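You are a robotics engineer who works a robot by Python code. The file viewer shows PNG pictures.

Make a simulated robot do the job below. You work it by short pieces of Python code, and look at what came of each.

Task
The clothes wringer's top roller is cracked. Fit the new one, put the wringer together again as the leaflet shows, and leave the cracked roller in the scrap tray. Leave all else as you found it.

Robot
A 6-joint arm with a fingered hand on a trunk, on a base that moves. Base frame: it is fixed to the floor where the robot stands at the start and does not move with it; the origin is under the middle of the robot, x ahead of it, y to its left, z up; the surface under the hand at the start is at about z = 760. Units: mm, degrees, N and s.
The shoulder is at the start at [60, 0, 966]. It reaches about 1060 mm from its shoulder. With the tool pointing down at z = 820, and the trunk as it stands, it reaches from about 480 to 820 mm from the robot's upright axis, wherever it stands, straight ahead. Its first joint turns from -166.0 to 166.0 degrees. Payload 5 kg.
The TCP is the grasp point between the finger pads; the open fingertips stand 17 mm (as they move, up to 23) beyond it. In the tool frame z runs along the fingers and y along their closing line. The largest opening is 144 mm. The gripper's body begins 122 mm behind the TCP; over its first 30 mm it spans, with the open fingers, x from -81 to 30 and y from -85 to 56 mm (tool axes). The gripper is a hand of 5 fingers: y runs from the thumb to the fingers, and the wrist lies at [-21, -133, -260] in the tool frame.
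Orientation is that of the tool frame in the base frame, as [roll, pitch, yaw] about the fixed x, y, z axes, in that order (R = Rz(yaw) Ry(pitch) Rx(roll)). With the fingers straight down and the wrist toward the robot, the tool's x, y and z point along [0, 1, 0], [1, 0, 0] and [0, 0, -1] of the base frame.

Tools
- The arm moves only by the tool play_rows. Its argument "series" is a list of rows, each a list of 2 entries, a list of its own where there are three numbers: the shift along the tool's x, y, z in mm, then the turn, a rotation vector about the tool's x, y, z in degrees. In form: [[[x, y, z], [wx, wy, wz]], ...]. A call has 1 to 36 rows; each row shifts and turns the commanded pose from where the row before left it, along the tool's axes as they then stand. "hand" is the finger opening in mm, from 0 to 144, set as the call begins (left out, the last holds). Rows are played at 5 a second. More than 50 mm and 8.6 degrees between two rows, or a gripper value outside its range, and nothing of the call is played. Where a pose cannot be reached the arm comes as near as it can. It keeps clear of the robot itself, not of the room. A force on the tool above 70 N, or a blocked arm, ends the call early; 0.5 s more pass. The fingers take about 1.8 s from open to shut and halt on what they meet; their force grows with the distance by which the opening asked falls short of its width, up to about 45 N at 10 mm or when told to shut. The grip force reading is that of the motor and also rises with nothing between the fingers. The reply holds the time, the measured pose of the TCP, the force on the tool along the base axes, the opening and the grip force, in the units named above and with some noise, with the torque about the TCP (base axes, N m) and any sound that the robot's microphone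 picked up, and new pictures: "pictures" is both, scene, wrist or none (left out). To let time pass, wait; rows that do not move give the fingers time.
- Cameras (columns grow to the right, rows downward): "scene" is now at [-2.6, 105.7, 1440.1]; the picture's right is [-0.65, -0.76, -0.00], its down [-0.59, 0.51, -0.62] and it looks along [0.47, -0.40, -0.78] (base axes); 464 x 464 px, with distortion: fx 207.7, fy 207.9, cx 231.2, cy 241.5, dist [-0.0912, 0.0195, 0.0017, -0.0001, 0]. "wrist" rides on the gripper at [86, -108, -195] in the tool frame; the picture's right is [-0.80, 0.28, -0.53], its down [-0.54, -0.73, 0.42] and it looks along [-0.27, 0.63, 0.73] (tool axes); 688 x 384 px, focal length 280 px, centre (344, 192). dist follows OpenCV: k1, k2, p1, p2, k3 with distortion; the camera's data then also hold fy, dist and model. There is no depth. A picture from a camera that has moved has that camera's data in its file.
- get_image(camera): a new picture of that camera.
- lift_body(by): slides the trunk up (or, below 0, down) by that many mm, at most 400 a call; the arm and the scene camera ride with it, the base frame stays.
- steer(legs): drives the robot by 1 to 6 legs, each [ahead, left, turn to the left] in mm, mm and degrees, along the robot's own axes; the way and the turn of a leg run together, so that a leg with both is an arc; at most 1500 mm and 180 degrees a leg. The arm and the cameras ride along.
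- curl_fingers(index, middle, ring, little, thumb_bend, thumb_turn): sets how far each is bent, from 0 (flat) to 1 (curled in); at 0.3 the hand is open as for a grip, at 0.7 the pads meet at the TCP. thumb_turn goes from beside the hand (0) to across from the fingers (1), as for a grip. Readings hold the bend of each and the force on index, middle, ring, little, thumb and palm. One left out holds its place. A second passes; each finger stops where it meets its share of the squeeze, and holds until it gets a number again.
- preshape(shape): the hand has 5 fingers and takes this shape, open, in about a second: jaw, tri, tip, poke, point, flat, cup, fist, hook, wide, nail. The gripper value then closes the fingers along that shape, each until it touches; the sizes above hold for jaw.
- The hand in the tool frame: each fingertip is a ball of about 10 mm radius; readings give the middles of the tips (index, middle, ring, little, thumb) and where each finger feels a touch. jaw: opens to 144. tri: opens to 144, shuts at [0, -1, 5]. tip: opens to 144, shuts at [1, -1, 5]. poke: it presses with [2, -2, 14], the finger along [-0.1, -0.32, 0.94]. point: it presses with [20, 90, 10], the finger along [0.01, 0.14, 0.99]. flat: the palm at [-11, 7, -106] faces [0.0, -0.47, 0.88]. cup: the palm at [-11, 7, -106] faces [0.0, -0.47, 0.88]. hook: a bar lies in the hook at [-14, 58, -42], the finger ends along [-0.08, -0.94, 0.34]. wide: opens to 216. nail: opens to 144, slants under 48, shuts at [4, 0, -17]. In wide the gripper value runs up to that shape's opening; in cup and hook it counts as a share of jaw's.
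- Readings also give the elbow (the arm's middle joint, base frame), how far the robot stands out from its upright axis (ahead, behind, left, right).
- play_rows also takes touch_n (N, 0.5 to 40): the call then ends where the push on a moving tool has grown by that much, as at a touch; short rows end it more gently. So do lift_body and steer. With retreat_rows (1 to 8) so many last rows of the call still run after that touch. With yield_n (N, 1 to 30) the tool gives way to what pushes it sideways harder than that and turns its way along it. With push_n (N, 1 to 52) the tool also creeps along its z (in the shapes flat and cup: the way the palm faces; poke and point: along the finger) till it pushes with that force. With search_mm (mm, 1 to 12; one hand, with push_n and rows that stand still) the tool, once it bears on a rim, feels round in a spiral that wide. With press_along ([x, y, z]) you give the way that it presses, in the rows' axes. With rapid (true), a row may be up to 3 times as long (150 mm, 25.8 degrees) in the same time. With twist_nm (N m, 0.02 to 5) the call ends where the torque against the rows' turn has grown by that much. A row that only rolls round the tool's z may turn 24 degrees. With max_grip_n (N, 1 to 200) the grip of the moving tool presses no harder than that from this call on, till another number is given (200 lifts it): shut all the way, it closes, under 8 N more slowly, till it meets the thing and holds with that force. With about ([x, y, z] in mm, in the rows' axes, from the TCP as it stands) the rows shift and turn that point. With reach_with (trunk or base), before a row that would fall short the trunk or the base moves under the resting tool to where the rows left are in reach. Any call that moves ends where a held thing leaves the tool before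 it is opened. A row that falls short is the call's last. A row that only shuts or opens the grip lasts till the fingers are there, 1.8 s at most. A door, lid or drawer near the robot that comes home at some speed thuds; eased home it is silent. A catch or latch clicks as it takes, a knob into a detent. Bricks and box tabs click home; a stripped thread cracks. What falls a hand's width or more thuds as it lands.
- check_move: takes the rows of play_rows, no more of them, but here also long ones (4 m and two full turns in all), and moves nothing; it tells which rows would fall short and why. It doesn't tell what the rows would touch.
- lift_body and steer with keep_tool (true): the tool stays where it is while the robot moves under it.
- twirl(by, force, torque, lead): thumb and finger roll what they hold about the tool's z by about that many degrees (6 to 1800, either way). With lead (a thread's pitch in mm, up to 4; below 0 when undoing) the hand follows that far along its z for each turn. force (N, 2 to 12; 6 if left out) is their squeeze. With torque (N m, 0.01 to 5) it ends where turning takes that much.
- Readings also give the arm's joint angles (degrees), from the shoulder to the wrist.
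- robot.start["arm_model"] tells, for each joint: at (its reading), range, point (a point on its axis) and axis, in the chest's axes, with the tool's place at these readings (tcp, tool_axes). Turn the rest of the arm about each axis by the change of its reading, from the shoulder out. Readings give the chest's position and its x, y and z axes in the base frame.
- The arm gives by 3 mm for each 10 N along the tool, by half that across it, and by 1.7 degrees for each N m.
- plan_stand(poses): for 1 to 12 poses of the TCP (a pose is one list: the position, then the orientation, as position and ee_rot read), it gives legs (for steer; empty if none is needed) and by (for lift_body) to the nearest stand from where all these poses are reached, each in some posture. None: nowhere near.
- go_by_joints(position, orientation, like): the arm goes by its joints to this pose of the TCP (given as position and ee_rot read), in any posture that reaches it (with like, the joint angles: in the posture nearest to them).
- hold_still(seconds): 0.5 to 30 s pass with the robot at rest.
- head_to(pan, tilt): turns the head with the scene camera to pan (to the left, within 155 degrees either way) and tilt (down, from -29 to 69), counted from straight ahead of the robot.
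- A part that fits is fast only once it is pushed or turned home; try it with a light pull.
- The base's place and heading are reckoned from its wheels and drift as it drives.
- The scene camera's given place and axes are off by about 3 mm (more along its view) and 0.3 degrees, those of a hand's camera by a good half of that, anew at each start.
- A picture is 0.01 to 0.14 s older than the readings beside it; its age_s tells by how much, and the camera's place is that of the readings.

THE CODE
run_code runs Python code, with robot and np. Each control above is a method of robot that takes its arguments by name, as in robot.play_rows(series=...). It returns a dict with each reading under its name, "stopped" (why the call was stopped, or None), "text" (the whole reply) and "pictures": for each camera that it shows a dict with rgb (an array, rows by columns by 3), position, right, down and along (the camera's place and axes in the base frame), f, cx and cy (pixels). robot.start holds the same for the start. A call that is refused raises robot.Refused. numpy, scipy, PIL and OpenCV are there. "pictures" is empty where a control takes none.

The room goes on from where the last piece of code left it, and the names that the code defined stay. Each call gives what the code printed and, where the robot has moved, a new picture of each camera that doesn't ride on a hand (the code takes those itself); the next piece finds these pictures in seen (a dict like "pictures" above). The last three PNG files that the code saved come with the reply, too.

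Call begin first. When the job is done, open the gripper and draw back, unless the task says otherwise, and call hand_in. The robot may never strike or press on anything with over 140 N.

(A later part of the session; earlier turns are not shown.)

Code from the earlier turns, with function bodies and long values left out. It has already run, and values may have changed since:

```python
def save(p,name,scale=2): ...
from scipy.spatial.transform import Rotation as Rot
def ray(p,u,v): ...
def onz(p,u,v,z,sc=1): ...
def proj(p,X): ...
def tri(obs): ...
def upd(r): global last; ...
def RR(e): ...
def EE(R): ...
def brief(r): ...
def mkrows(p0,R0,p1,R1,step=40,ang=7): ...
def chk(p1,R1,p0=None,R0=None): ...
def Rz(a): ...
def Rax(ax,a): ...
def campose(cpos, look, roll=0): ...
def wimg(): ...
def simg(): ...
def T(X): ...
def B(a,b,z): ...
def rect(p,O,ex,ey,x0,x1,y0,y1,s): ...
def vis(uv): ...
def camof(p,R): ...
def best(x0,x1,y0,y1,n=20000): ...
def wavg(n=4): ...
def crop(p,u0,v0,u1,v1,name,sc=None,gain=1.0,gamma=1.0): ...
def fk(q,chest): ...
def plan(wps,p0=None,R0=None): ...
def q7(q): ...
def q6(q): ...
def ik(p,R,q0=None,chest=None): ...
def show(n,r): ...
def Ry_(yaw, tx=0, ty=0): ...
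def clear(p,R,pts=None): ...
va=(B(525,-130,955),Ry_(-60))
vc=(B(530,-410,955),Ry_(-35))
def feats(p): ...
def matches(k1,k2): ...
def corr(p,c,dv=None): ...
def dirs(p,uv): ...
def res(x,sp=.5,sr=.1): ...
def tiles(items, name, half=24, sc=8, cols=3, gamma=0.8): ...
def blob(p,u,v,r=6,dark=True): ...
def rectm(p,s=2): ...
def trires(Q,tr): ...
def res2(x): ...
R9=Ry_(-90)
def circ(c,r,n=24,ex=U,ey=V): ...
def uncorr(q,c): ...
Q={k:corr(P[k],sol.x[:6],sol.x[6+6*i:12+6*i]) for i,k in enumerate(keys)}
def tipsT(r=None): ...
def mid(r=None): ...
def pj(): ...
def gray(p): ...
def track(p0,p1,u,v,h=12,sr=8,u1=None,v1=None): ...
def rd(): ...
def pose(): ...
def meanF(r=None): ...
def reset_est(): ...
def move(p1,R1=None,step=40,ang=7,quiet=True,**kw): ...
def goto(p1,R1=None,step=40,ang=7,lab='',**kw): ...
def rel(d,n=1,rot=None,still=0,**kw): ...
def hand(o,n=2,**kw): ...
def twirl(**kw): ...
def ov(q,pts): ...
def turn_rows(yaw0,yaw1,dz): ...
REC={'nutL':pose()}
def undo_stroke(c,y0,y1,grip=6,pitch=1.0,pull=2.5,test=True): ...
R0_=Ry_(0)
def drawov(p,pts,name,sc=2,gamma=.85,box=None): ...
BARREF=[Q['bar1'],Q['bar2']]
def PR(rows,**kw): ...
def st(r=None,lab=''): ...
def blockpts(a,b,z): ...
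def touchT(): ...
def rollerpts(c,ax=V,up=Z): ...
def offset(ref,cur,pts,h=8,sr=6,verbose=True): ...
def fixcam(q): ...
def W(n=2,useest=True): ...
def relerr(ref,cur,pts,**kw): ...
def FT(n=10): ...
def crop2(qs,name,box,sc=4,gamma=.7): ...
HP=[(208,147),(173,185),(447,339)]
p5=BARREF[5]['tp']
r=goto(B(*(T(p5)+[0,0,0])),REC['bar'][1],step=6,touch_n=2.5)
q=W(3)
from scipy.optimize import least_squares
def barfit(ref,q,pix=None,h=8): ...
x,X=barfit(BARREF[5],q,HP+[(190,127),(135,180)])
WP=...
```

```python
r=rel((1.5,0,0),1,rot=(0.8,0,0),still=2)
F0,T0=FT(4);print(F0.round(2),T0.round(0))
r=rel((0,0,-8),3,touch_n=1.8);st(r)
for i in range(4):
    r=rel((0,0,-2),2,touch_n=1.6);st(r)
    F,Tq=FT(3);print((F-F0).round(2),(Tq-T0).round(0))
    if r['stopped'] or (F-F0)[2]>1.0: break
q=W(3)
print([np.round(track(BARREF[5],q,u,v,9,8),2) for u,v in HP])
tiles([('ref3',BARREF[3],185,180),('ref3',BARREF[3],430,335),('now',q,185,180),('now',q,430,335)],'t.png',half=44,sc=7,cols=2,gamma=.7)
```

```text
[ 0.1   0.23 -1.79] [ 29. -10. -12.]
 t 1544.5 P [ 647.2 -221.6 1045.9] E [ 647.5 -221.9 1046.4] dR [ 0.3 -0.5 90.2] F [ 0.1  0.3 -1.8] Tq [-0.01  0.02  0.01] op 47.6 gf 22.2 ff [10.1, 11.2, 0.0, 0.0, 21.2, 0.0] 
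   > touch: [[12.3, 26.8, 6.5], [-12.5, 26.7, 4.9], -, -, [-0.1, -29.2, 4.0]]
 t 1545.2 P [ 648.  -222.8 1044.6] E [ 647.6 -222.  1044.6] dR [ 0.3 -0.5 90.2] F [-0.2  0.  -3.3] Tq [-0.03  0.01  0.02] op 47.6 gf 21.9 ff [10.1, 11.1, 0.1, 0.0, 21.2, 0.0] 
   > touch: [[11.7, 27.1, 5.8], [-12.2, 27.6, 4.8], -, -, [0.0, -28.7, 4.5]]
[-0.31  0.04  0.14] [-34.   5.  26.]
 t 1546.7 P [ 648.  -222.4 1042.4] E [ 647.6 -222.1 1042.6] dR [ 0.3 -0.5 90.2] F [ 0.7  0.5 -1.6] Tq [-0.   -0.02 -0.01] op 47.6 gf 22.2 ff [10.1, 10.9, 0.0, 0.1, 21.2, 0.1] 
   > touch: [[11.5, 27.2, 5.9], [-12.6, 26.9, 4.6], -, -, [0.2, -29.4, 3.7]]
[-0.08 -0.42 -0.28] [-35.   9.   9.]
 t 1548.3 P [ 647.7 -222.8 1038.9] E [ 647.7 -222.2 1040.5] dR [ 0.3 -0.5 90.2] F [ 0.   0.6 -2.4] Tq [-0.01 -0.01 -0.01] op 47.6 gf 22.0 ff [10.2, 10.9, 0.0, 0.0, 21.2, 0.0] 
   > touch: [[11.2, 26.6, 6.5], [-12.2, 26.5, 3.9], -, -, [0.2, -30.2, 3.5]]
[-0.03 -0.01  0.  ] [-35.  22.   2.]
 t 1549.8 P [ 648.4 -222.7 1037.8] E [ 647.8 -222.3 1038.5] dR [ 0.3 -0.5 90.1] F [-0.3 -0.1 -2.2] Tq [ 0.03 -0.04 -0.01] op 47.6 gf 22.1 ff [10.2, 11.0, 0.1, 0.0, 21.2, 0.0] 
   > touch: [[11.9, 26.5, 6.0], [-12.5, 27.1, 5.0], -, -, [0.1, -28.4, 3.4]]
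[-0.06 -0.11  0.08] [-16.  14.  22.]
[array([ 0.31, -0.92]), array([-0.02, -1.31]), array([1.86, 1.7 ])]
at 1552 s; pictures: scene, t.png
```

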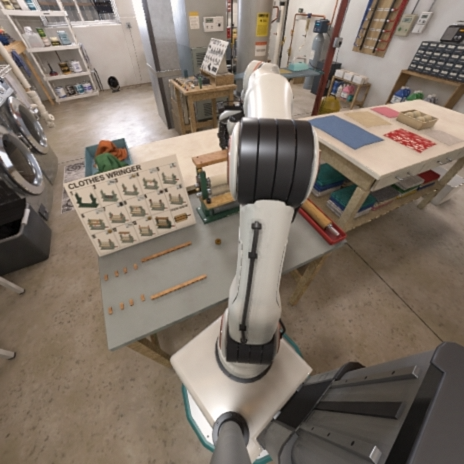

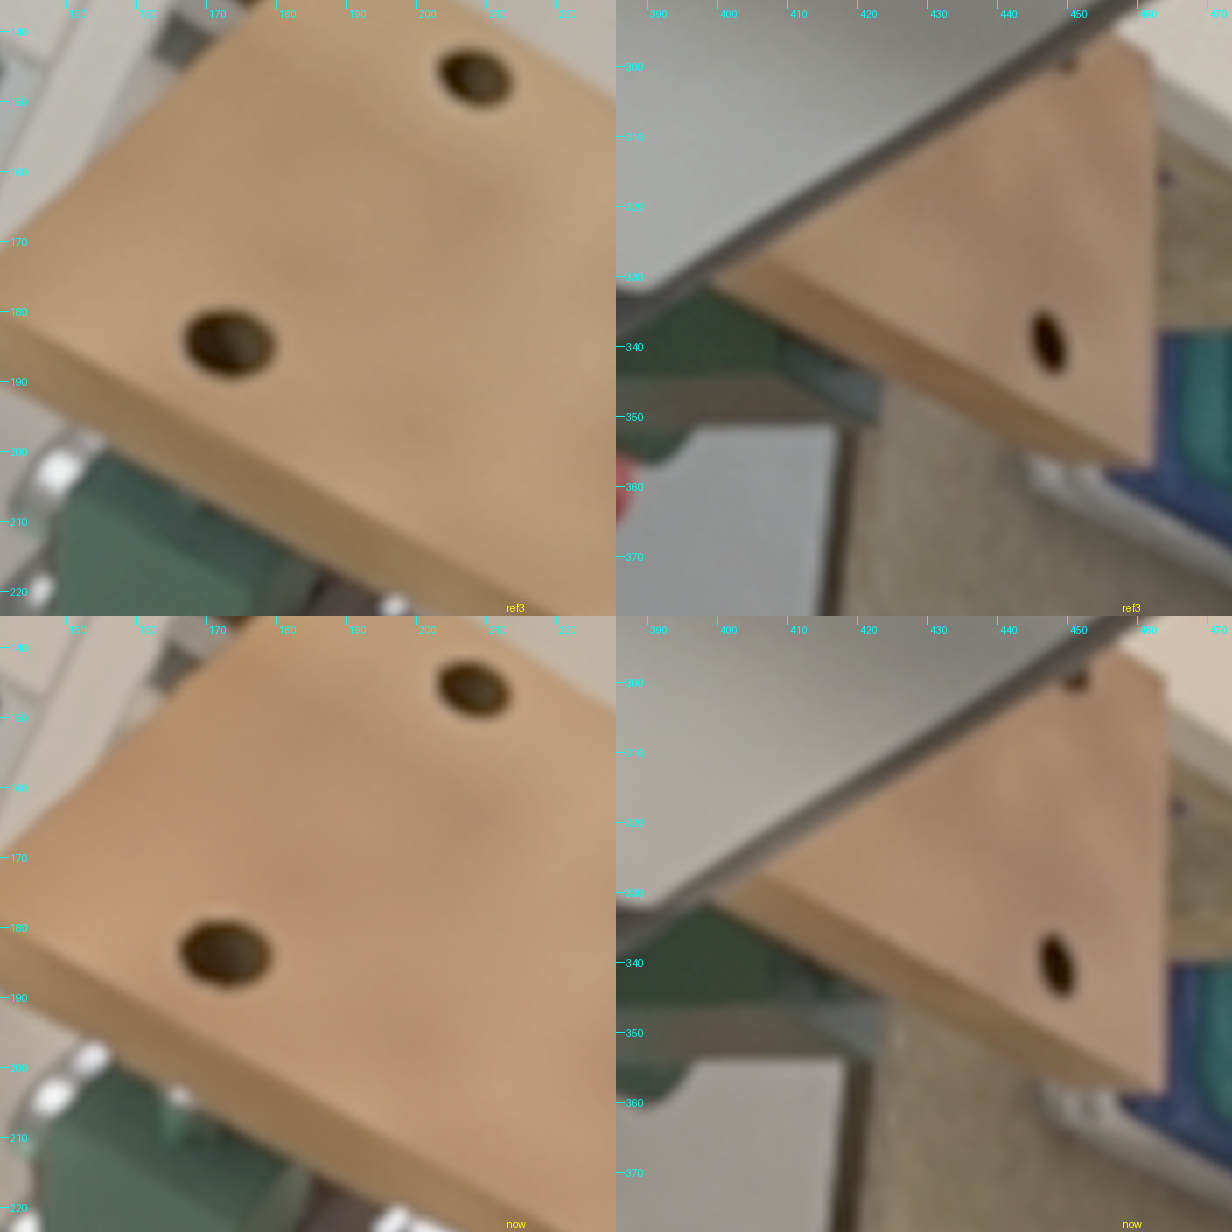

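```python
F0=np.array([0,0.1,-1.85]);T0=np.array([0,0,0])
for i in range(3):
    r=rel((0,0,-3.3),2,touch_n=1.6);st(r)
    F,Tq=FT(2);print((F-F0).round(2),(Tq-T0).round(0))
    if r['stopped'] or (F-F0)[2]>1.0: break
q=W(3)
tiles([('ref2',BARREF[2],190,170),('ref2',BARREF[2],440,325),('now',q,190,170),('now',q,440,325)],'t.png',half=40,sc=7,cols=2,gamma=.7)
```

```text
t 1552.5 P [ 648.8 -222.1 1034.5] E [ 647.9 -222.2 1035.1] dR [ 0.3 -0.5 90.2] F [-0.4 -0.6 -1.8] Tq [ 0.02  0.01 -0.01] op 47.7 gf 22.2 ff [10.6, 10.4, 0.1, 0.1, 21.1, 0.0] 
   > touch: [[12.3, 27.4, 4.8], [-12.6, 27.4, 4.9], -, -, [0.1, -29.0, 4.5]]
[-0.08  0.27  0.08] [ 12.  -7. -15.]
 t 1553.9 P [ 648.5 -222.3 1030.9] E [ 648.  -222.2 1031.7] dR [ 0.3 -0.5 90.1] F [ 0.2 -0.1 -1.7] Tq [-0.03 -0.01 -0.04] op 47.6 gf 21.4 ff [10.4, 10.6, 0.1, 0.1, 21.4, 0.0] 
   > touch: [[12.6, 27.1, 5.7], [-12.7, 26.5, 5.7], -, -, [-1.1, -28.9, 4.2]]
[-0.31 -0.19 -0.17] [-11. -18. -20.]
 t 1555.2 P [ 647.6 -221.  1028.6] E [ 647.9 -222.1 1028.5] dR [ 0.3 -0.5 90.1] F [-0.3  0.5 -2.6] Tq [ 0.    0.03 -0.02] op 47.6 gf 21.6 ff [10.3, 10.9, 0.0, 0.1, 21.4, 0.0] 
   > touch: [[12.4, 27.5, 5.7], [-13.0, 27.2, 5.3], -, -, [-0.9, -28.9, 4.0]]
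[-0.02 -0.08  0.23] [ 20. -15. -40.]
at 1557 s; pictures: scene, t.png
```

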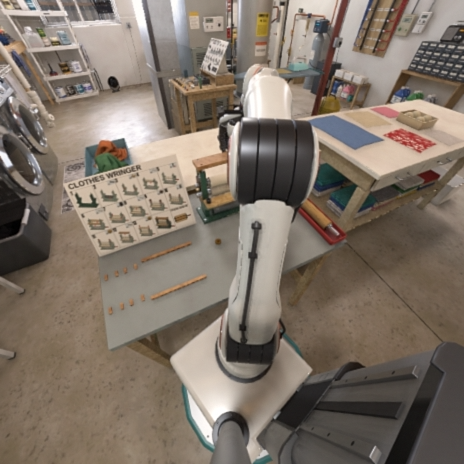

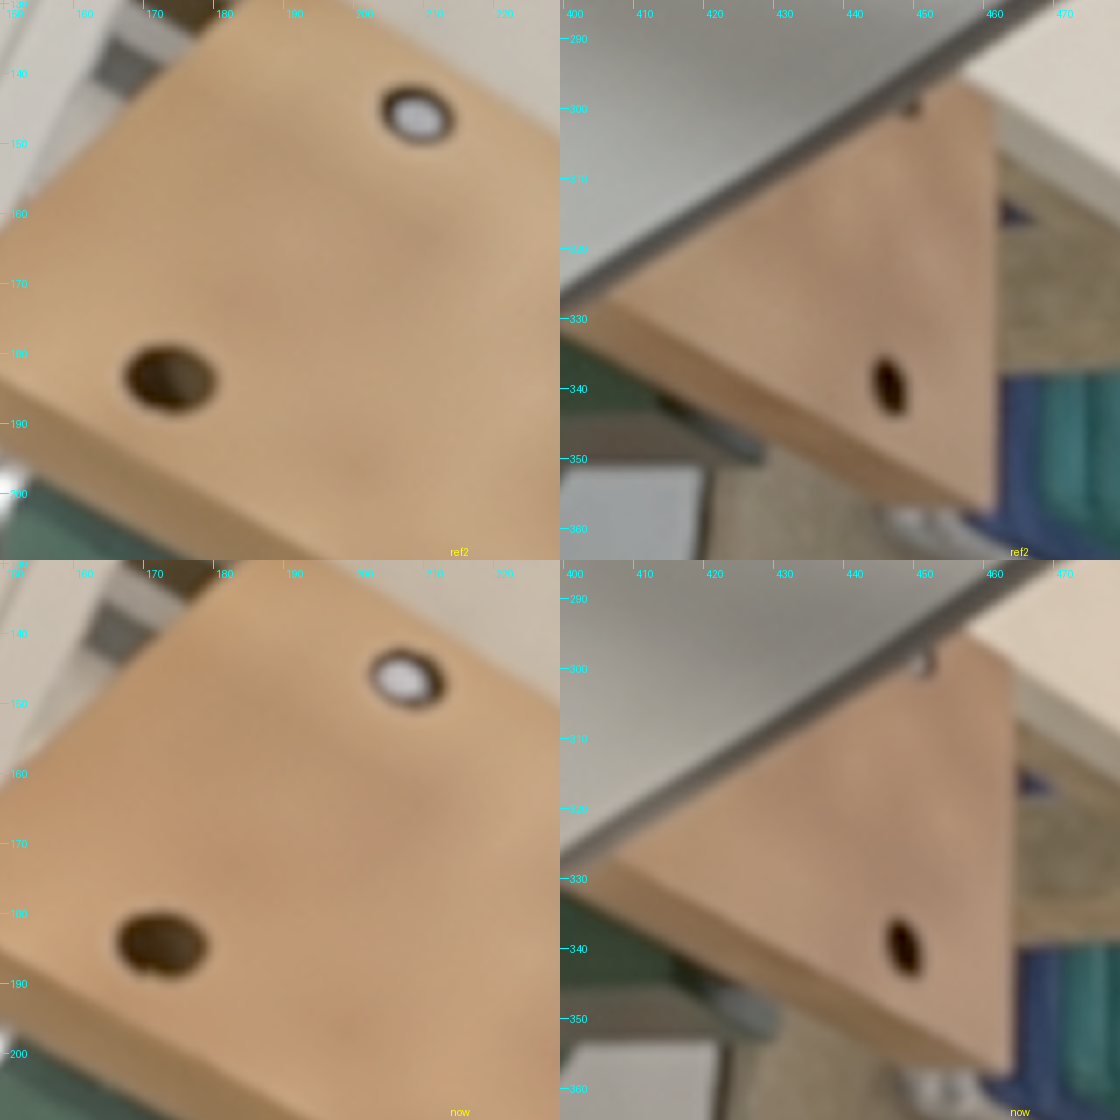

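```python
r=rel((-0.2,0.3,0))
for i in range(7):
    r=rel((0,0,-2.5),2,touch_n=1.8);st(r)
    F,Tq=FT(2);print((F-F0).round(2),(Tq-T0).round(0))
    if r['stopped'] or (F-F0)[2]>1.2: break
q=W(3)
tiles([('ref0',BARREF[0],190,170),('ref0',BARREF[0],440,325),('now',q,190,170),('now',q,440,325)],'t.png',half=40,sc=7,cols=2,gamma=.7)
```

```text
t 1557.8 P [ 647.3 -221.6 1025.9] E [ 647.7 -221.8 1025.8] dR [ 0.3 -0.5 90.1] F [-0.4  0.2 -1.6] Tq [ 0.02 -0.01 -0.04] op 47.6 gf 21.7 ff [10.3, 10.9, 0.1, 0.0, 21.4, 0.1] 
   > touch: [[12.1, 27.0, 6.2], [-13.5, 27.1, 6.0], -, -, [-0.7, -29.1, 4.4]]
[-0.46 -0.19 -0.07] [ -5.  -1. -25.]
 t 1559.1 P [ 648.5 -221.  1022.6] E [ 647.8 -221.7 1023.3] dR [ 0.3 -0.5 90.1] F [-0.4 -0.  -2.1] Tq [-0.01 -0.   -0.04] op 47.6 gf 22.2 ff [10.4, 11.0, 0.0, 0.1, 21.3, 0.0] 
   > touch: [[11.6, 27.4, 6.6], [-12.8, 27.1, 5.2], -, -, [-1.4, -29.4, 3.5]]
[-0.7   0.11  0.42] [-34.  -9. -15.]
 t 1560.5 P [ 647.6 -221.3 1022.1] E [ 647.8 -221.6 1020.9] dR [ 0.3 -0.5 90. ] F [-0.6  0.2 -0.9] Tq [-0.06  0.05 -0.1 ] op 47.6 gf 21.7 ff [10.9, 9.9, 0.0, 0.0, 21.4, 0.0] 
   > touch: [[12.2, 27.2, 5.4], [-12.8, 27.0, 4.9], -, -, [-1.1, -28.7, 3.5]]
[-0.83  0.09  0.43] [-89.  23. -95.]
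 t 1561.9 P [ 648.2 -221.  1019.3] E [ 647.8 -221.6 1018.6] dR [ 0.5 -0.6 89.9] F [-0.8 -0.2 -2.6] Tq [ 0.03  0.02 -0.03] op 47.4 gf 22.2 ff [11.3, 9.0, 0.1, 0.0, 21.1, 0.1] 
   > touch: [[13.4, 27.0, 6.4], [-12.7, 27.4, 6.0], -, -, [-1.3, -28.5, 5.2]]
[-0.38  0.06 -0.16] [  0.   0. -95.]
 t 1563.3 P [ 648.4 -221.2 1015.9] E [ 647.9 -221.5 1016.1] dR [ 0.5 -0.6 89.9] F [-1.  -0.3 -1.7] Tq [-0.   -0.02 -0.06] op 47.4 gf 22.3 ff [11.1, 9.4, 0.1, 0.1, 21.0, 0.0] 
   > touch: [[13.2, 26.9, 5.8], [-11.7, 27.1, 5.7], -, -, [-1.0, -28.8, 4.5]]
[-0.31 -0.29  0.17] [ 31.  19. -45.]
 t 1565.2 P [ 648.3 -221.4 1014.3] E [ 647.9 -221.5 1014.3] dR [ 0.4 -0.7 90. ] F [-0.3 -0.5 -1.3] Tq [-0.05 -0.   -0.03] op 47.4 gf 22.1 ff [11.2, 9.9, 0.0, 0.0, 21.4, 0.0] STOP stopped in row 2: the force on the tool changed by as much a
   > touch: [[13.3, 26.4, 5.1], [-12.4, 27.0, 6.3], -, -, [-1.0, -28.3, 3.8]]
[-0.28 -0.24  1.52] [-20. -21. -60.]
at 1567 s; pictures: scene, t.png
```

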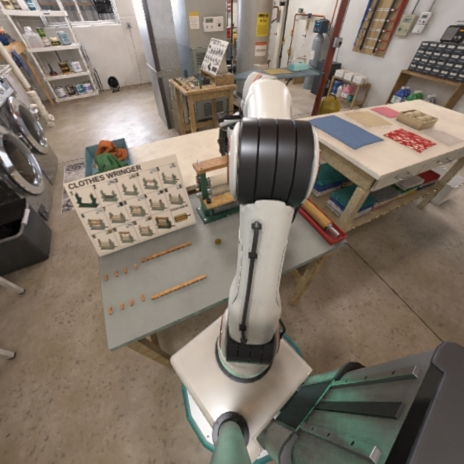

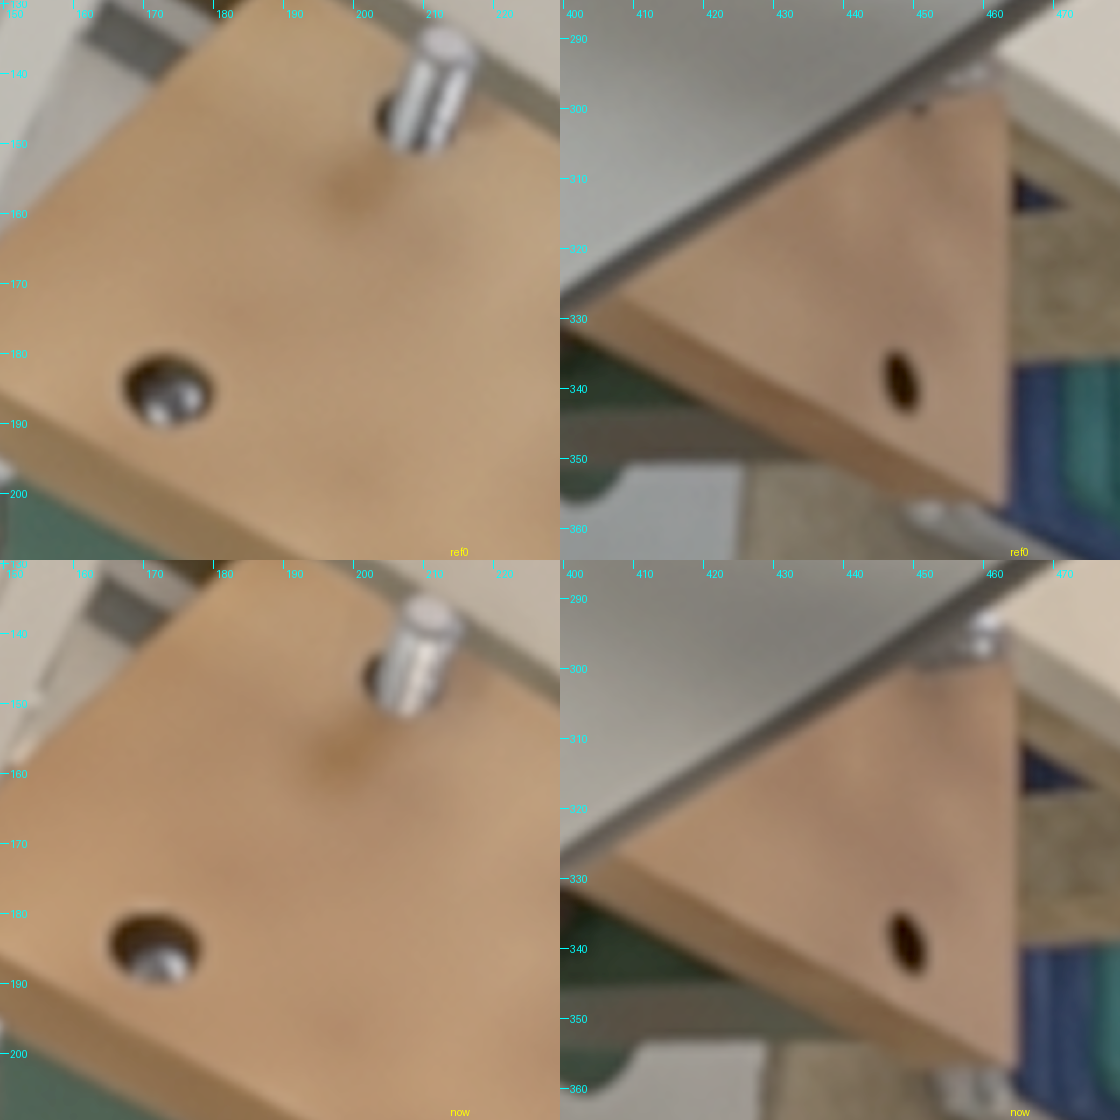

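```python
r=rel((-0.5,0,-0.8),1,still=1)
F,Tq=FT(3);print((F-F0).round(2),(Tq-T0).round(0))
hand(0,2,max_grip_n=6);hand(0,2,max_grip_n=2)
r=hand(66,1);r=hand(80,1);st(r)
q=W(3)
tiles([('bar1',Q['bar1'],190,170),('bar1',Q['bar1'],440,325),('now',q,190,170),('now',q,440,325)],'t.png',half=40,sc=7,cols=2,gamma=.7)
r=rel((0,0,30),4,touch_n=3);st(r)
r=goto(B(646,-222,1085),R0_)
r=move(B(530,-250,1078),Ry_(-30))
upd(robot.preshape(shape='tip'));hand(36,1,max_grip_n=6)
r=move(B(510,-260,960),Ry_(-50));r=goto(*vc)
Q['c10']=W(2)
r=move(B(510,-260,960),Ry_(-50));r=goto(*va)
Q['a10']=W(2)
ua,va_=np.ravel(proj(Q['a10'],B(646,-93,1005)))[:2];uc,vc_=np.ravel(proj(Q['c10'],B(647,-353,1005)))[:2]
tiles([('a3',Q['a3'],ua,va_),('now',Q['a10'],ua,va_),('c2',Q['c2'],uc,vc_),('now',Q['c10'],uc,vc_)],'t2.png',half=60,sc=5,cols=2,gamma=.65)
```

```text
[ 0.54 -0.82  1.56] [-18. -36.  -7.]
 t 1572.1 P [ 646.1 -221.2 1012.6] E [ 647.4 -221.7 1013.6] dR [ 0.2 -0.9 90. ] F [0.1 0.2 0.1] Tq [ 0.02  0.05 -0.02] op 77.8 gf 0.0 ff [0.1, 0.0, 0.1, 0.0, 0.0, 0.0] 
 t 1574.7 P [ 646.7 -221.7 1043.9] E [ 647.3 -221.7 1043.7] dR [ 0.2 -0.9 90. ] F [ 0.1 -0.7 -0.3] Tq [-0.02  0.01 -0.02] op 77.8 gf 0.0 ff [0.0, 0.1, 0.0, 0.0, 0.0, 0.0] 
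 t 1575.6 P [ 644.5 -221.6 1084.7] E [ 645.7 -221.9 1084.9] dR [ 0.2 -0.2 89.9] F [0.  1.1 0.6] Tq [0.01 0.   0.01] op 77.8 gf 0.0 ff [0.0, 0.0, 0.0, 0.0, 0.0, 0.0] 
 t 1584.1 P [ 529.3 -410.3  956.3] E [ 529.8 -410.1  955.3] dR [-0.2  0.2 54.7] F [-0.2  0.4  0.9] Tq [0.03 0.02 0.03] op 35.9 gf 0.1 ff [0.0, 0.2, 0.0, 0.0, 0.0, 0.0] 
 t 1588.7 P [ 523.5 -129.5  954.9] E [ 524.6 -129.9  955. ] dR [ 0.1 -0.1 30. ] F [ 0.1 -0.1  0.2] Tq [ 0.01 -0.01  0.  ] op 35.9 gf 0.1 ff [0.0, 0.0, 0.0, 0.0, 0.0, 0.0]
at 1589 s; pictures: scene, t.png, t2.png
```

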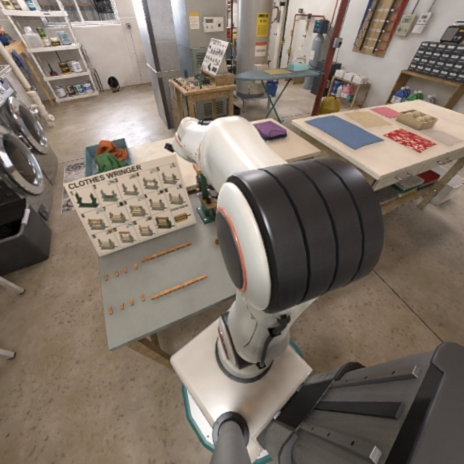

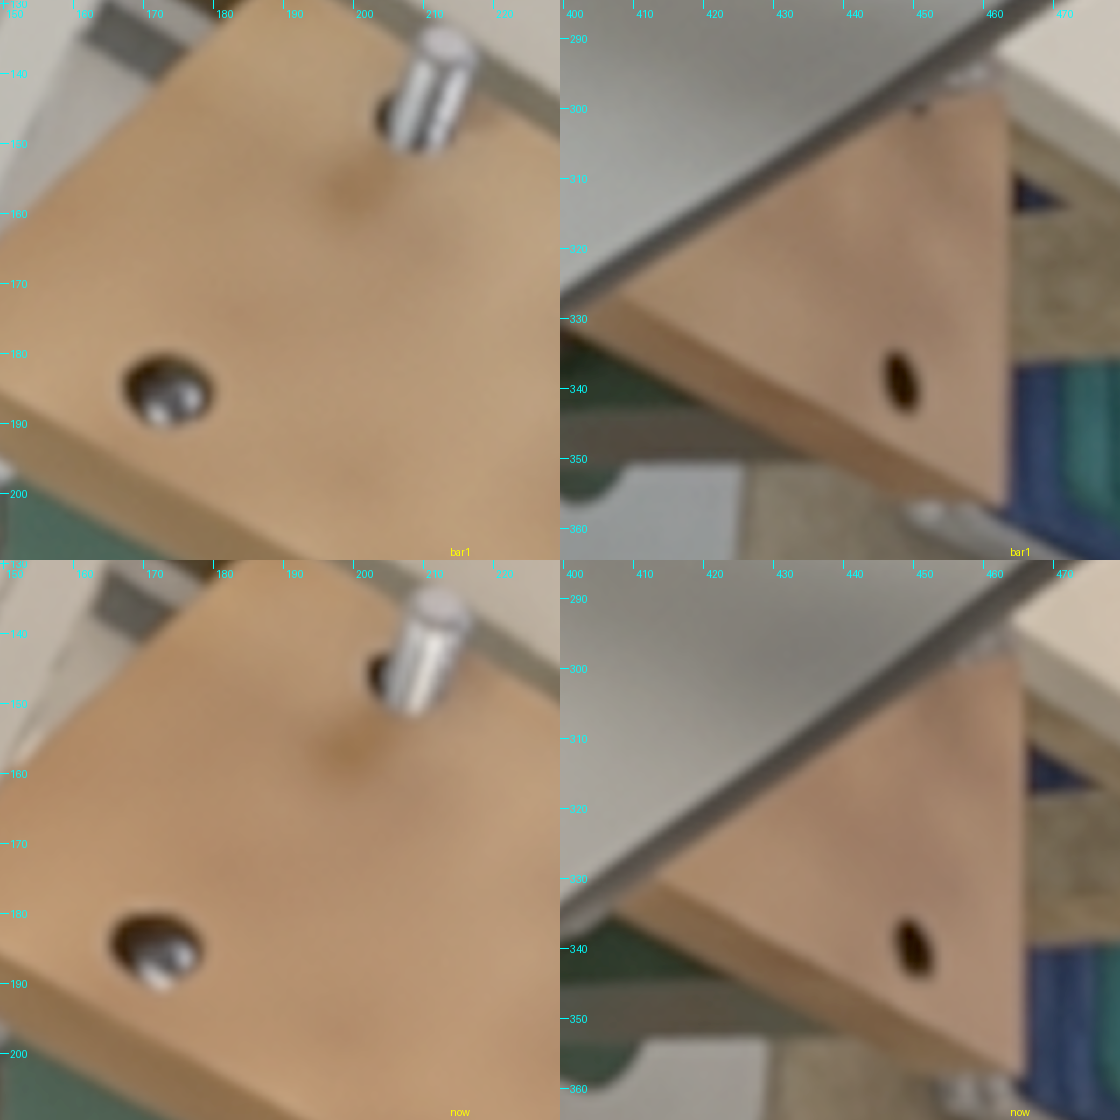

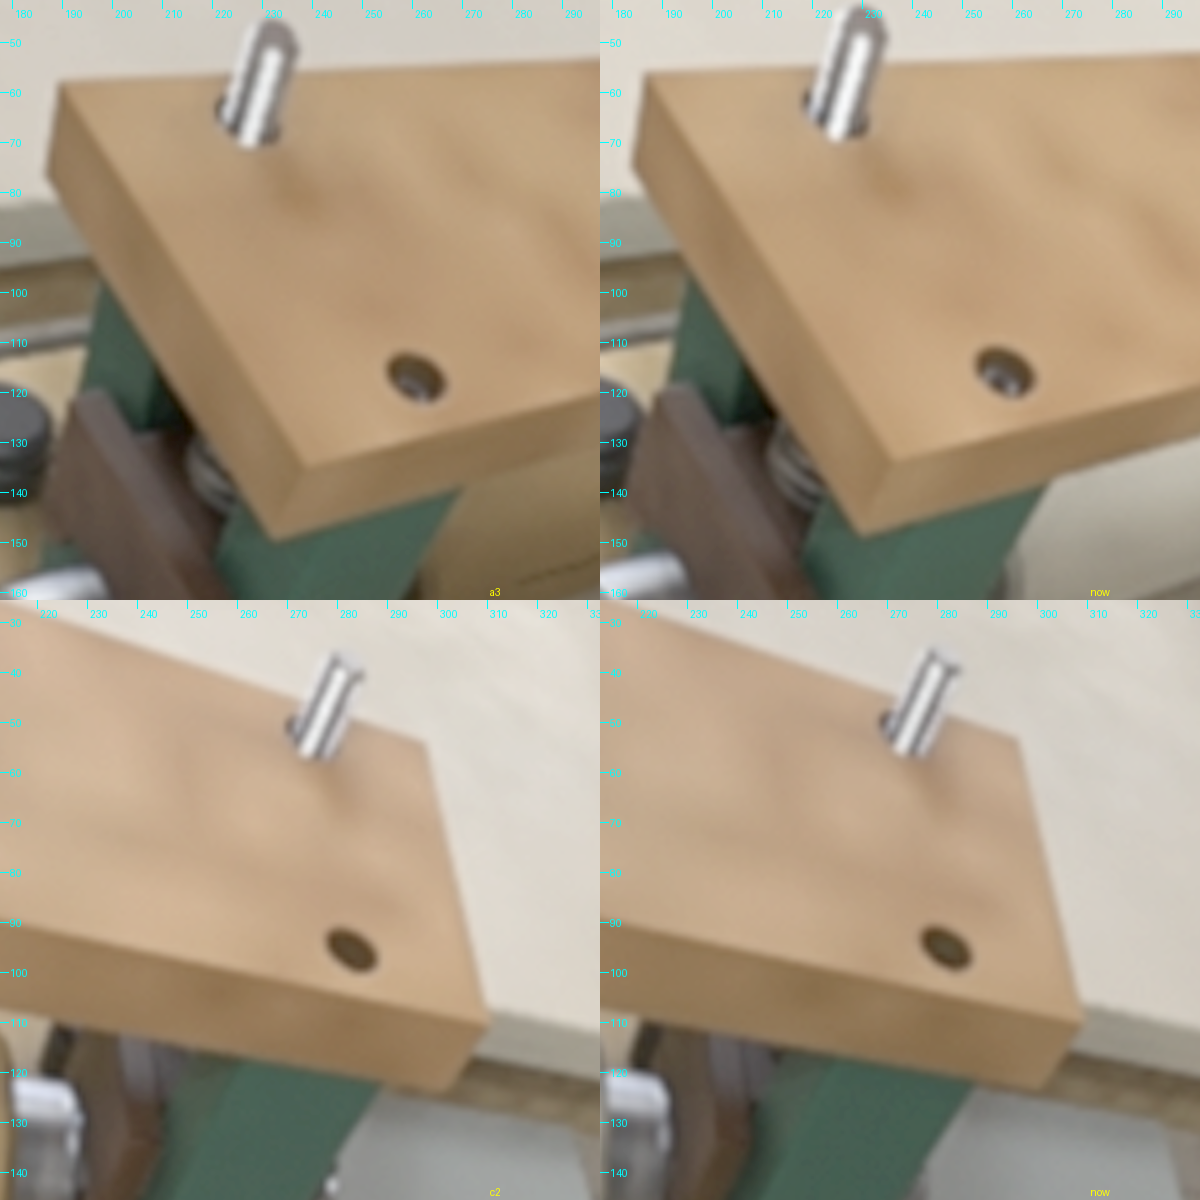

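```python
r=move(B(480,-85,920),R9)
r=goto(B(468.5,-78.7,805),R9,step=25)
q=W(3);Q['nL0']=q
print([k for k in Q if 'n' in k.lower()])
c=B(468.5,-78.7,775.5)
u,v=proj(q,c)[0]
print(u,v)
tiles([('now',q,u,v,proj(q,np.array([c+B(12*np.cos(t),12*np.sin(t),0) for t in np.linspace(0,2*np.pi,24)]+[c])))],'t.png',half=30,sc=14,cols=1,gamma=.65)
```

```text
t 1593.2 P [468.  -78.6 804.5] E [468.4 -78.7 804.9] dR [-0.   0.1  0.2] F [ 0.   0.3 -0.1] Tq [ 0.01 -0.02 -0.01] op 35.9 gf 0.1 ff [0.0, 0.0, 0.1, 0.0, 0.0, 0.1] 
['n1', 'n2', 'n3', 'n4', 'n5', 'pnR0', 'pnR', 'nr0', 'nr1', 'nr2', 'nr3', 'nr4', 'nr5', 'nr6', 'blkR_new', 'sprR_new', 'sprL_new', 'sprL_now', 'nL0']
320.1003415643684 259.7425889684182
at 1594 s; pictures: scene, t.png
```

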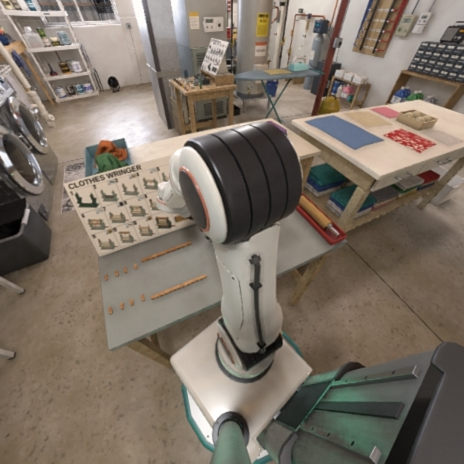

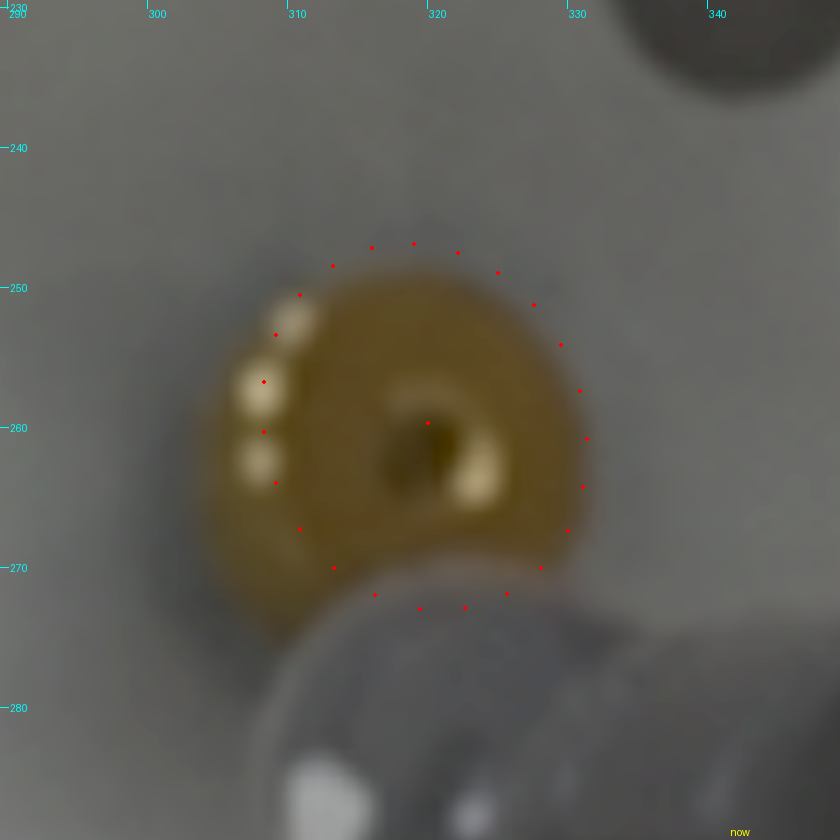

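```python
r=goto(B(468.0,-77.0,790),R9,step=8)
r=goto(B(468.0,-77.0,779),R9,step=3,touch_n=2)
q=W(3);Q['nL1']=q
ks=['pnR0','pnR','nr3','nr4','nr5','nr6','n5']
for k in ks: print(k,T(Q[k]['tp']).round(1))
tiles([(k,Q[k],335,254) for k in ks]+[('now',q,335,254)],'t.png',half=26,sc=7,cols=4,gamma=.65)
```

```text
t 1594.9 P [468.  -78.5 789.6] E [468.  -77.3 789.9] dR [-0.   0.2  0.2] F [-0.3  1.   0.3] Tq [ 0.01  0.   -0.01] op 35.9 gf 0.1 ff [0.1, 0.1, 0.0, 0.0, 0.0, 0.0] 
 t 1596.3 P [468.8 -77.  779.2] E [468.2 -77.  779. ] dR [-0.   0.1  0.2] F [0.4 0.1 0. ] Tq [-0.    0.01  0.  ] op 35.9 gf 0.0 ff [0.1, 0.1, 0.0, 0.0, 0.1, 0.0] 
pnR0 [ 469.1 -359.5  778.9]
pnR [ 469.4 -359.5  808.2]
nr3 [ 648.5 -223.3 1051.9]
nr4 [ 647.8 -223.4  941.4]
nr5 [ 646.9 -222.2  931.7]
nr6 [ 647.9 -221.9  981.6]
n5 [ 666.5  -92.4 1033.9]
at 1597 s; pictures: scene, t.png
```

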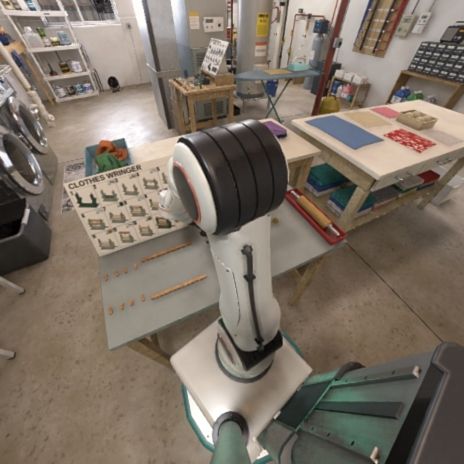

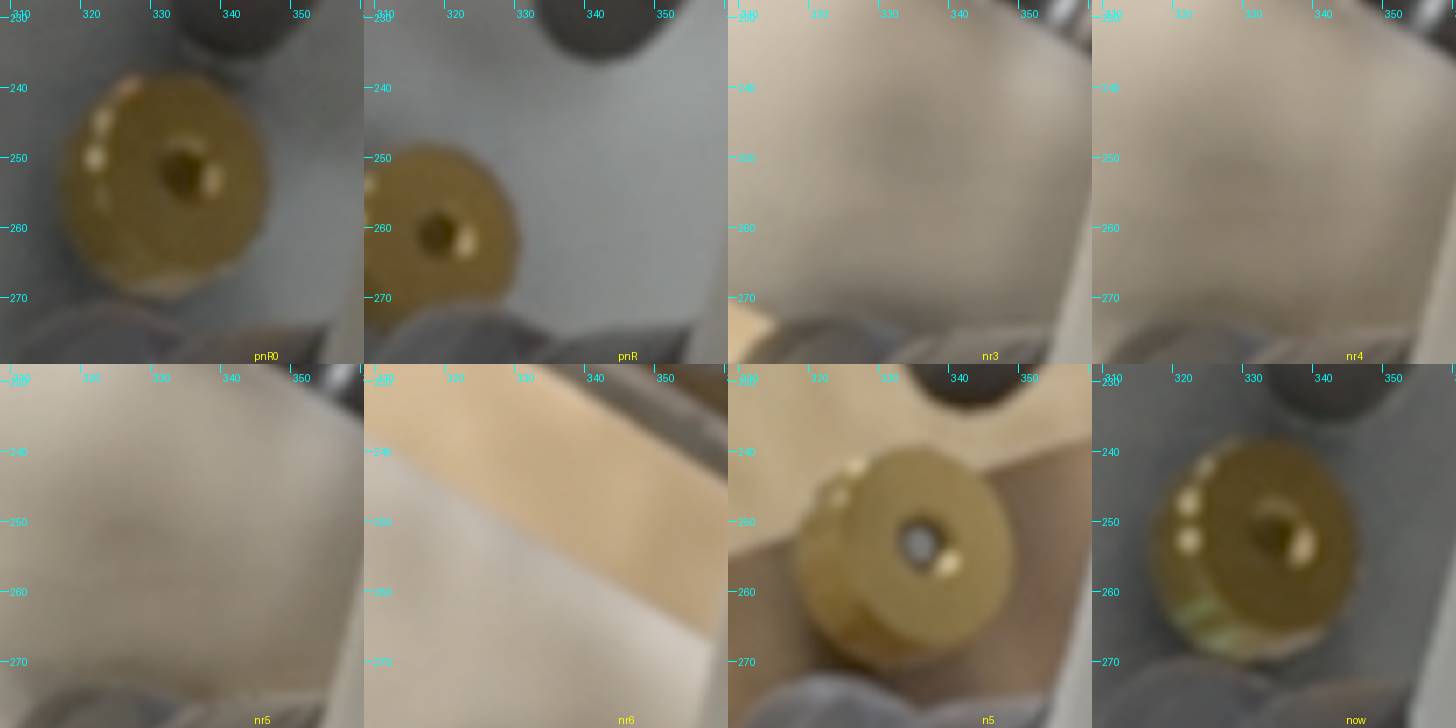

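```python
r=rel((0,0,-0.5))
r=hand(0,1,max_grip_n=6);r=hand(0,3);st(r)
q1=W(2)
r=rel((0,0,24),4);st(r)
q2=W(3);Q['nL2']=q2
tiles([('open',Q['nL1'],335,254),('held',q1,335,254),('lifted',q2,335,254)],'t.png',half=26,sc=9,cols=3,gamma=.65)
```

```text
t 1600.0 P [467.9 -76.9 778.8] E [468.1 -77.  778.6] dR [-0.   0.1  0.2] F [ 0.  -0.1 -0.1] Tq [-0.01 -0.   -0.03] op 23.6 gf 6.1 ff [4.7, 0.0, 0.0, 0.0, 5.0, 0.1] 
   > touch: [[-1.5, 13.3, 5.2], -, -, -, [0.6, -13.6, 3.2]]
 t 1601.9 P [468.8 -78.  802.3] E [468.2 -77.2 802.5] dR [0.1 0.1 0.1] F [-0.1 -0.  -0.5] Tq [ 0.02  0.01 -0.02] op 23.6 gf 6.1 ff [4.7, 0.0, 0.1, 0.1, 5.1, 0.0] 
   > touch: [[-2.0, 12.9, 4.5], -, -, -, [1.4, -12.9, 4.3]]
at 1603 s; pictures: scene, t.png
```

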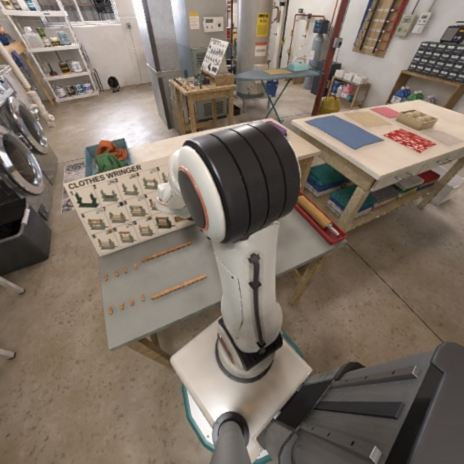

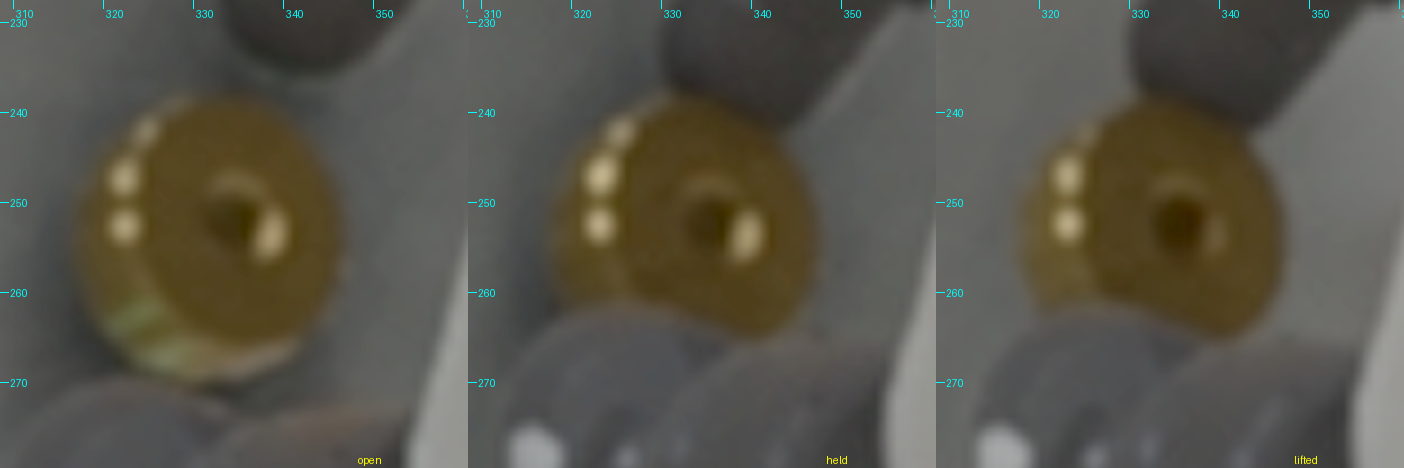

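```python
r=move(B(490,-90,960),R9)
r=move(B(530,-95,1085),R9)
r=goto(B(666.3,-92.5,1085),R9)
r=goto(B(666.3,-92.5,1078),R9)
q=W(4);Q['nL3']=q
S=B(666.3,-92.5,0)
pts=np.vstack([circ(S+B(0,0,1031),3,12),circ(S+B(0,0,1016.8),3,12),circ(q['tp']+B(0,0,-2.6),12,24),[q['tp']+B(0,0,-2.6)]])
tiles([('now',q,322,260,proj(q,pts)),('raw',q,322,260)],'t.png',half=30,sc=12,cols=2,gamma=.75)
```

```text
t 1607.6 P [ 666.6  -92.8 1085.8] E [ 666.4  -92.6 1085.2] dR [-0.   0.1  0. ] F [ 0.6  0.3 -0.7] Tq [-0.03  0.01 -0.02] op 23.6 gf 6.4 ff [4.7, 0.0, 0.0, 0.1, 5.0, 0.1] 
   > touch: [[-2.3, 12.8, 4.8], -, -, -, [1.7, -11.7, 3.7]]
 t 1608.3 P [ 665.9  -91.7 1078.5] E [ 666.2  -92.3 1078.1] dR [-0.   0.1  0. ] F [-0.5  0.3  0.3] Tq [ 0.01 -0.03  0.01] op 23.6 gf 6.1 ff [4.7, 0.0, 0.0, 0.1, 5.1, 0.1] 
   > touch: [[-2.3, 13.4, 5.7], -, -, -, [1.4, -11.2, 4.4]]
at 1609 s; pictures: scene, t.png
```

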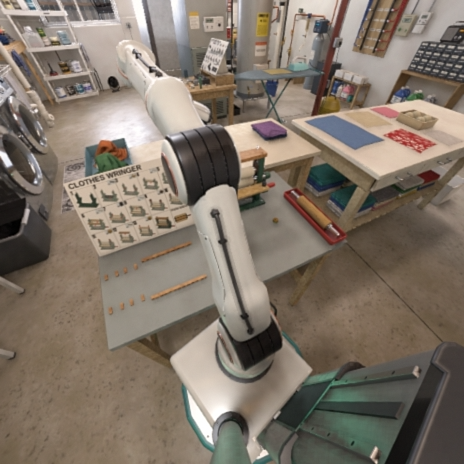

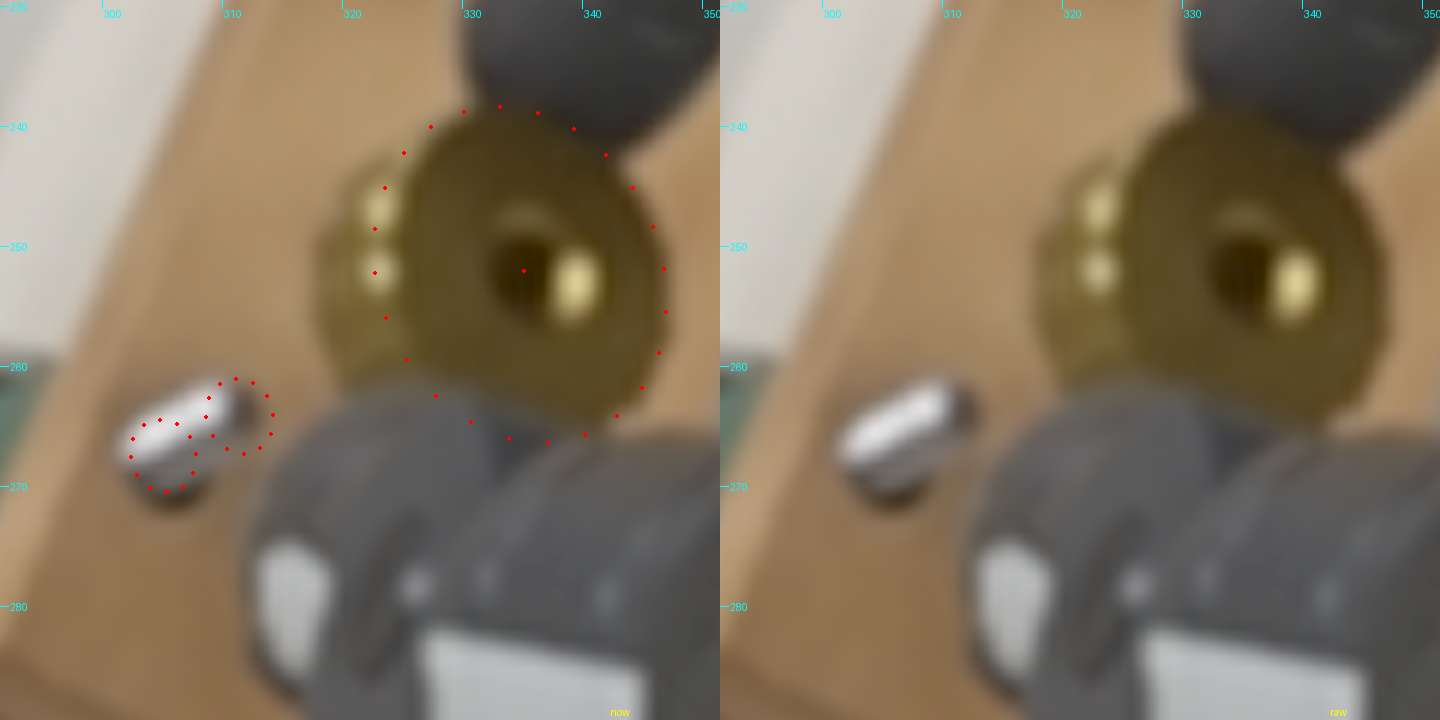

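```python
r=goto(B(667.1,-92.4,1054),R9,step=6,touch_n=2)
F0,T0=FT(4);print(F0.round(2),T0.round(0))
for i in range(8):
    r=rel((0,0,-2),2,touch_n=1.5);st(r)
    F,Tq=FT(2);print((F-F0).round(2),(Tq-T0).round(0))
    if r['stopped'] or (F-F0)[2]>0.9: break
q=W(3)
tiles([('before',Q['nL3'],330,254),('now',q,330,254)],'t.png',half=30,sc=10,cols=2,gamma=.7)
```

```text
t 1610.9 P [ 667.   -91.8 1054.6] E [ 667.1  -92.3 1054.1] dR [-0.1  0.1  0. ] F [ 0.5  0.2 -0.8] Tq [-0.   -0.02  0.01] op 23.6 gf 6.0 ff [4.6, 0.0, 0.0, 0.0, 5.0, 0.0] 
   > touch: [[-2.9, 13.2, 5.2], -, -, -, [0.6, -11.2, 4.0]]
[-0.07 -0.11 -0.46] [  6. -11.  -5.]
 t 1613.0 P [ 666.5  -91.8 1053.4] E [ 667.   -92.2 1052.3] dR [-0.1 -0.   0.1] F [-0.   0.5  0.3] Tq [-0.03 -0.02  0.01] op 23.6 gf 6.3 ff [4.7, 0.0, 0.0, 0.1, 5.1, 0.0] 
   > touch: [[-2.6, 13.3, 5.4], -, -, -, [1.2, -12.0, 3.5]]
[ 0.06 -0.11 -0.17] [-5. 27. 35.]
 t 1614.4 P [ 667.9  -93.4 1050.4] E [ 667.1  -92.4 1050.4] dR [-0.1  0.1  0.1] F [-0.4  0.5 -0.1] Tq [-0.01 -0.01  0.01] op 23.6 gf 6.1 ff [4.7, 0.1, 0.0, 0.0, 5.0, 0.0] 
   > touch: [[-2.0, 12.7, 4.0], -, -, -, [0.7, -12.6, 4.0]]
[0.45 0.25 0.08] [-27.  -5.  25.]
 t 1615.9 P [ 666.   -92.9 1048.9] E [ 667.   -92.5 1048.4] dR [-0.1  0.1  0.1] F [0.2 0.3 0.1] Tq [ 0.02 -0.03 -0.01] op 23.6 gf 6.3 ff [4.7, 0.0, 0.0, 0.1, 5.1, 0.0] 
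   > touch: [[-2.4, 13.7, 4.6], -, -, -, [0.8, -11.9, 4.1]]
[ 0.15  0.11 -0.14] [15. 32. -0.]
 t 1617.3 P [ 667.7  -91.9 1047.4] E [ 667.1  -92.4 1046.6] dR [-0.2  0.1  0.1] F [-0.2 -0.8 -0.4] Tq [0.   0.02 0.  ] op 23.6 gf 6.1 ff [4.9, 0.0, 0.0, 0.0, 4.7, 0.0] 
   > touch: [[-2.0, 13.0, 5.0], -, -, -, [0.8, -11.7, 3.7]]
[-0.32 -0.29  0.35] [-25.   6.   5.]
 t 1618.7 P [ 666.9  -92.4 1044.4] E [ 667.1  -92.4 1044.5] dR [-0.1  0.1  0.1] F [-0.4 -0.8 -0.7] Tq [-0.    0.01 -0.01] op 23.6 gf 5.7 ff [4.6, 0.0, 0.0, 0.0, 5.0, 0.0] 
   > touch: [[-2.2, 13.0, 4.8], -, -, -, [0.7, -11.7, 3.0]]
[-0.21  0.32  0.09] [-8. 21.  5.]
 t 1620.1 P [ 665.7  -91.6 1042.9] E [ 666.9  -92.3 1042.6] dR [-0.1  0.1  0.1] F [-0.5  0.7 -0.4] Tq [ 0.01  0.01 -0.02] op 23.6 gf 5.6 ff [4.5, 0.0, 0.0, 0.0, 5.1, 0.1] 
   > touch: [[-2.3, 12.0, 5.3], -, -, -, [1.5, -11.9, 3.1]]
[ 0.24  0.33 -0.41] [ 10. -10.  25.]
 t 1621.4 P [ 667.2  -92.5 1041.2] E [ 666.9  -92.3 1040.7] dR [-0.2  0.1  0.1] F [-0.  -0.7  0.1] Tq [-0.02  0.01  0.03] op 23.5 gf 5.6 ff [4.7, 0.0, 0.1, 0.1, 4.6, 0.0] 
   > touch: [[-1.5, 12.1, 4.7], -, -, -, [1.4, -11.6, 4.0]]
[-0.23  0.02 -0.08] [ 19.  -3. -20.]
 t 1623.4 P [ 665.7  -92.5 1039.3] E [ 666.9  -92.3 1039.3] dR [-0.2  0.1  0.1] F [ 1.7 -0.8 -0.4] Tq [-0.02  0.03  0.01] op 23.6 gf 6.0 ff [5.1, 0.0, 0.1, 0.0, 4.9, 0.1] STOP stopped in row 2: the force on the tool changed by as much a
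   > touch: [[-1.7, 13.6, 4.8], -, -, -, [1.4, -12.3, 4.5]]
[ 0.89 -0.27  0.29] [-24.  22.  40.]
at 1625 s; pictures: scene, t.png
```

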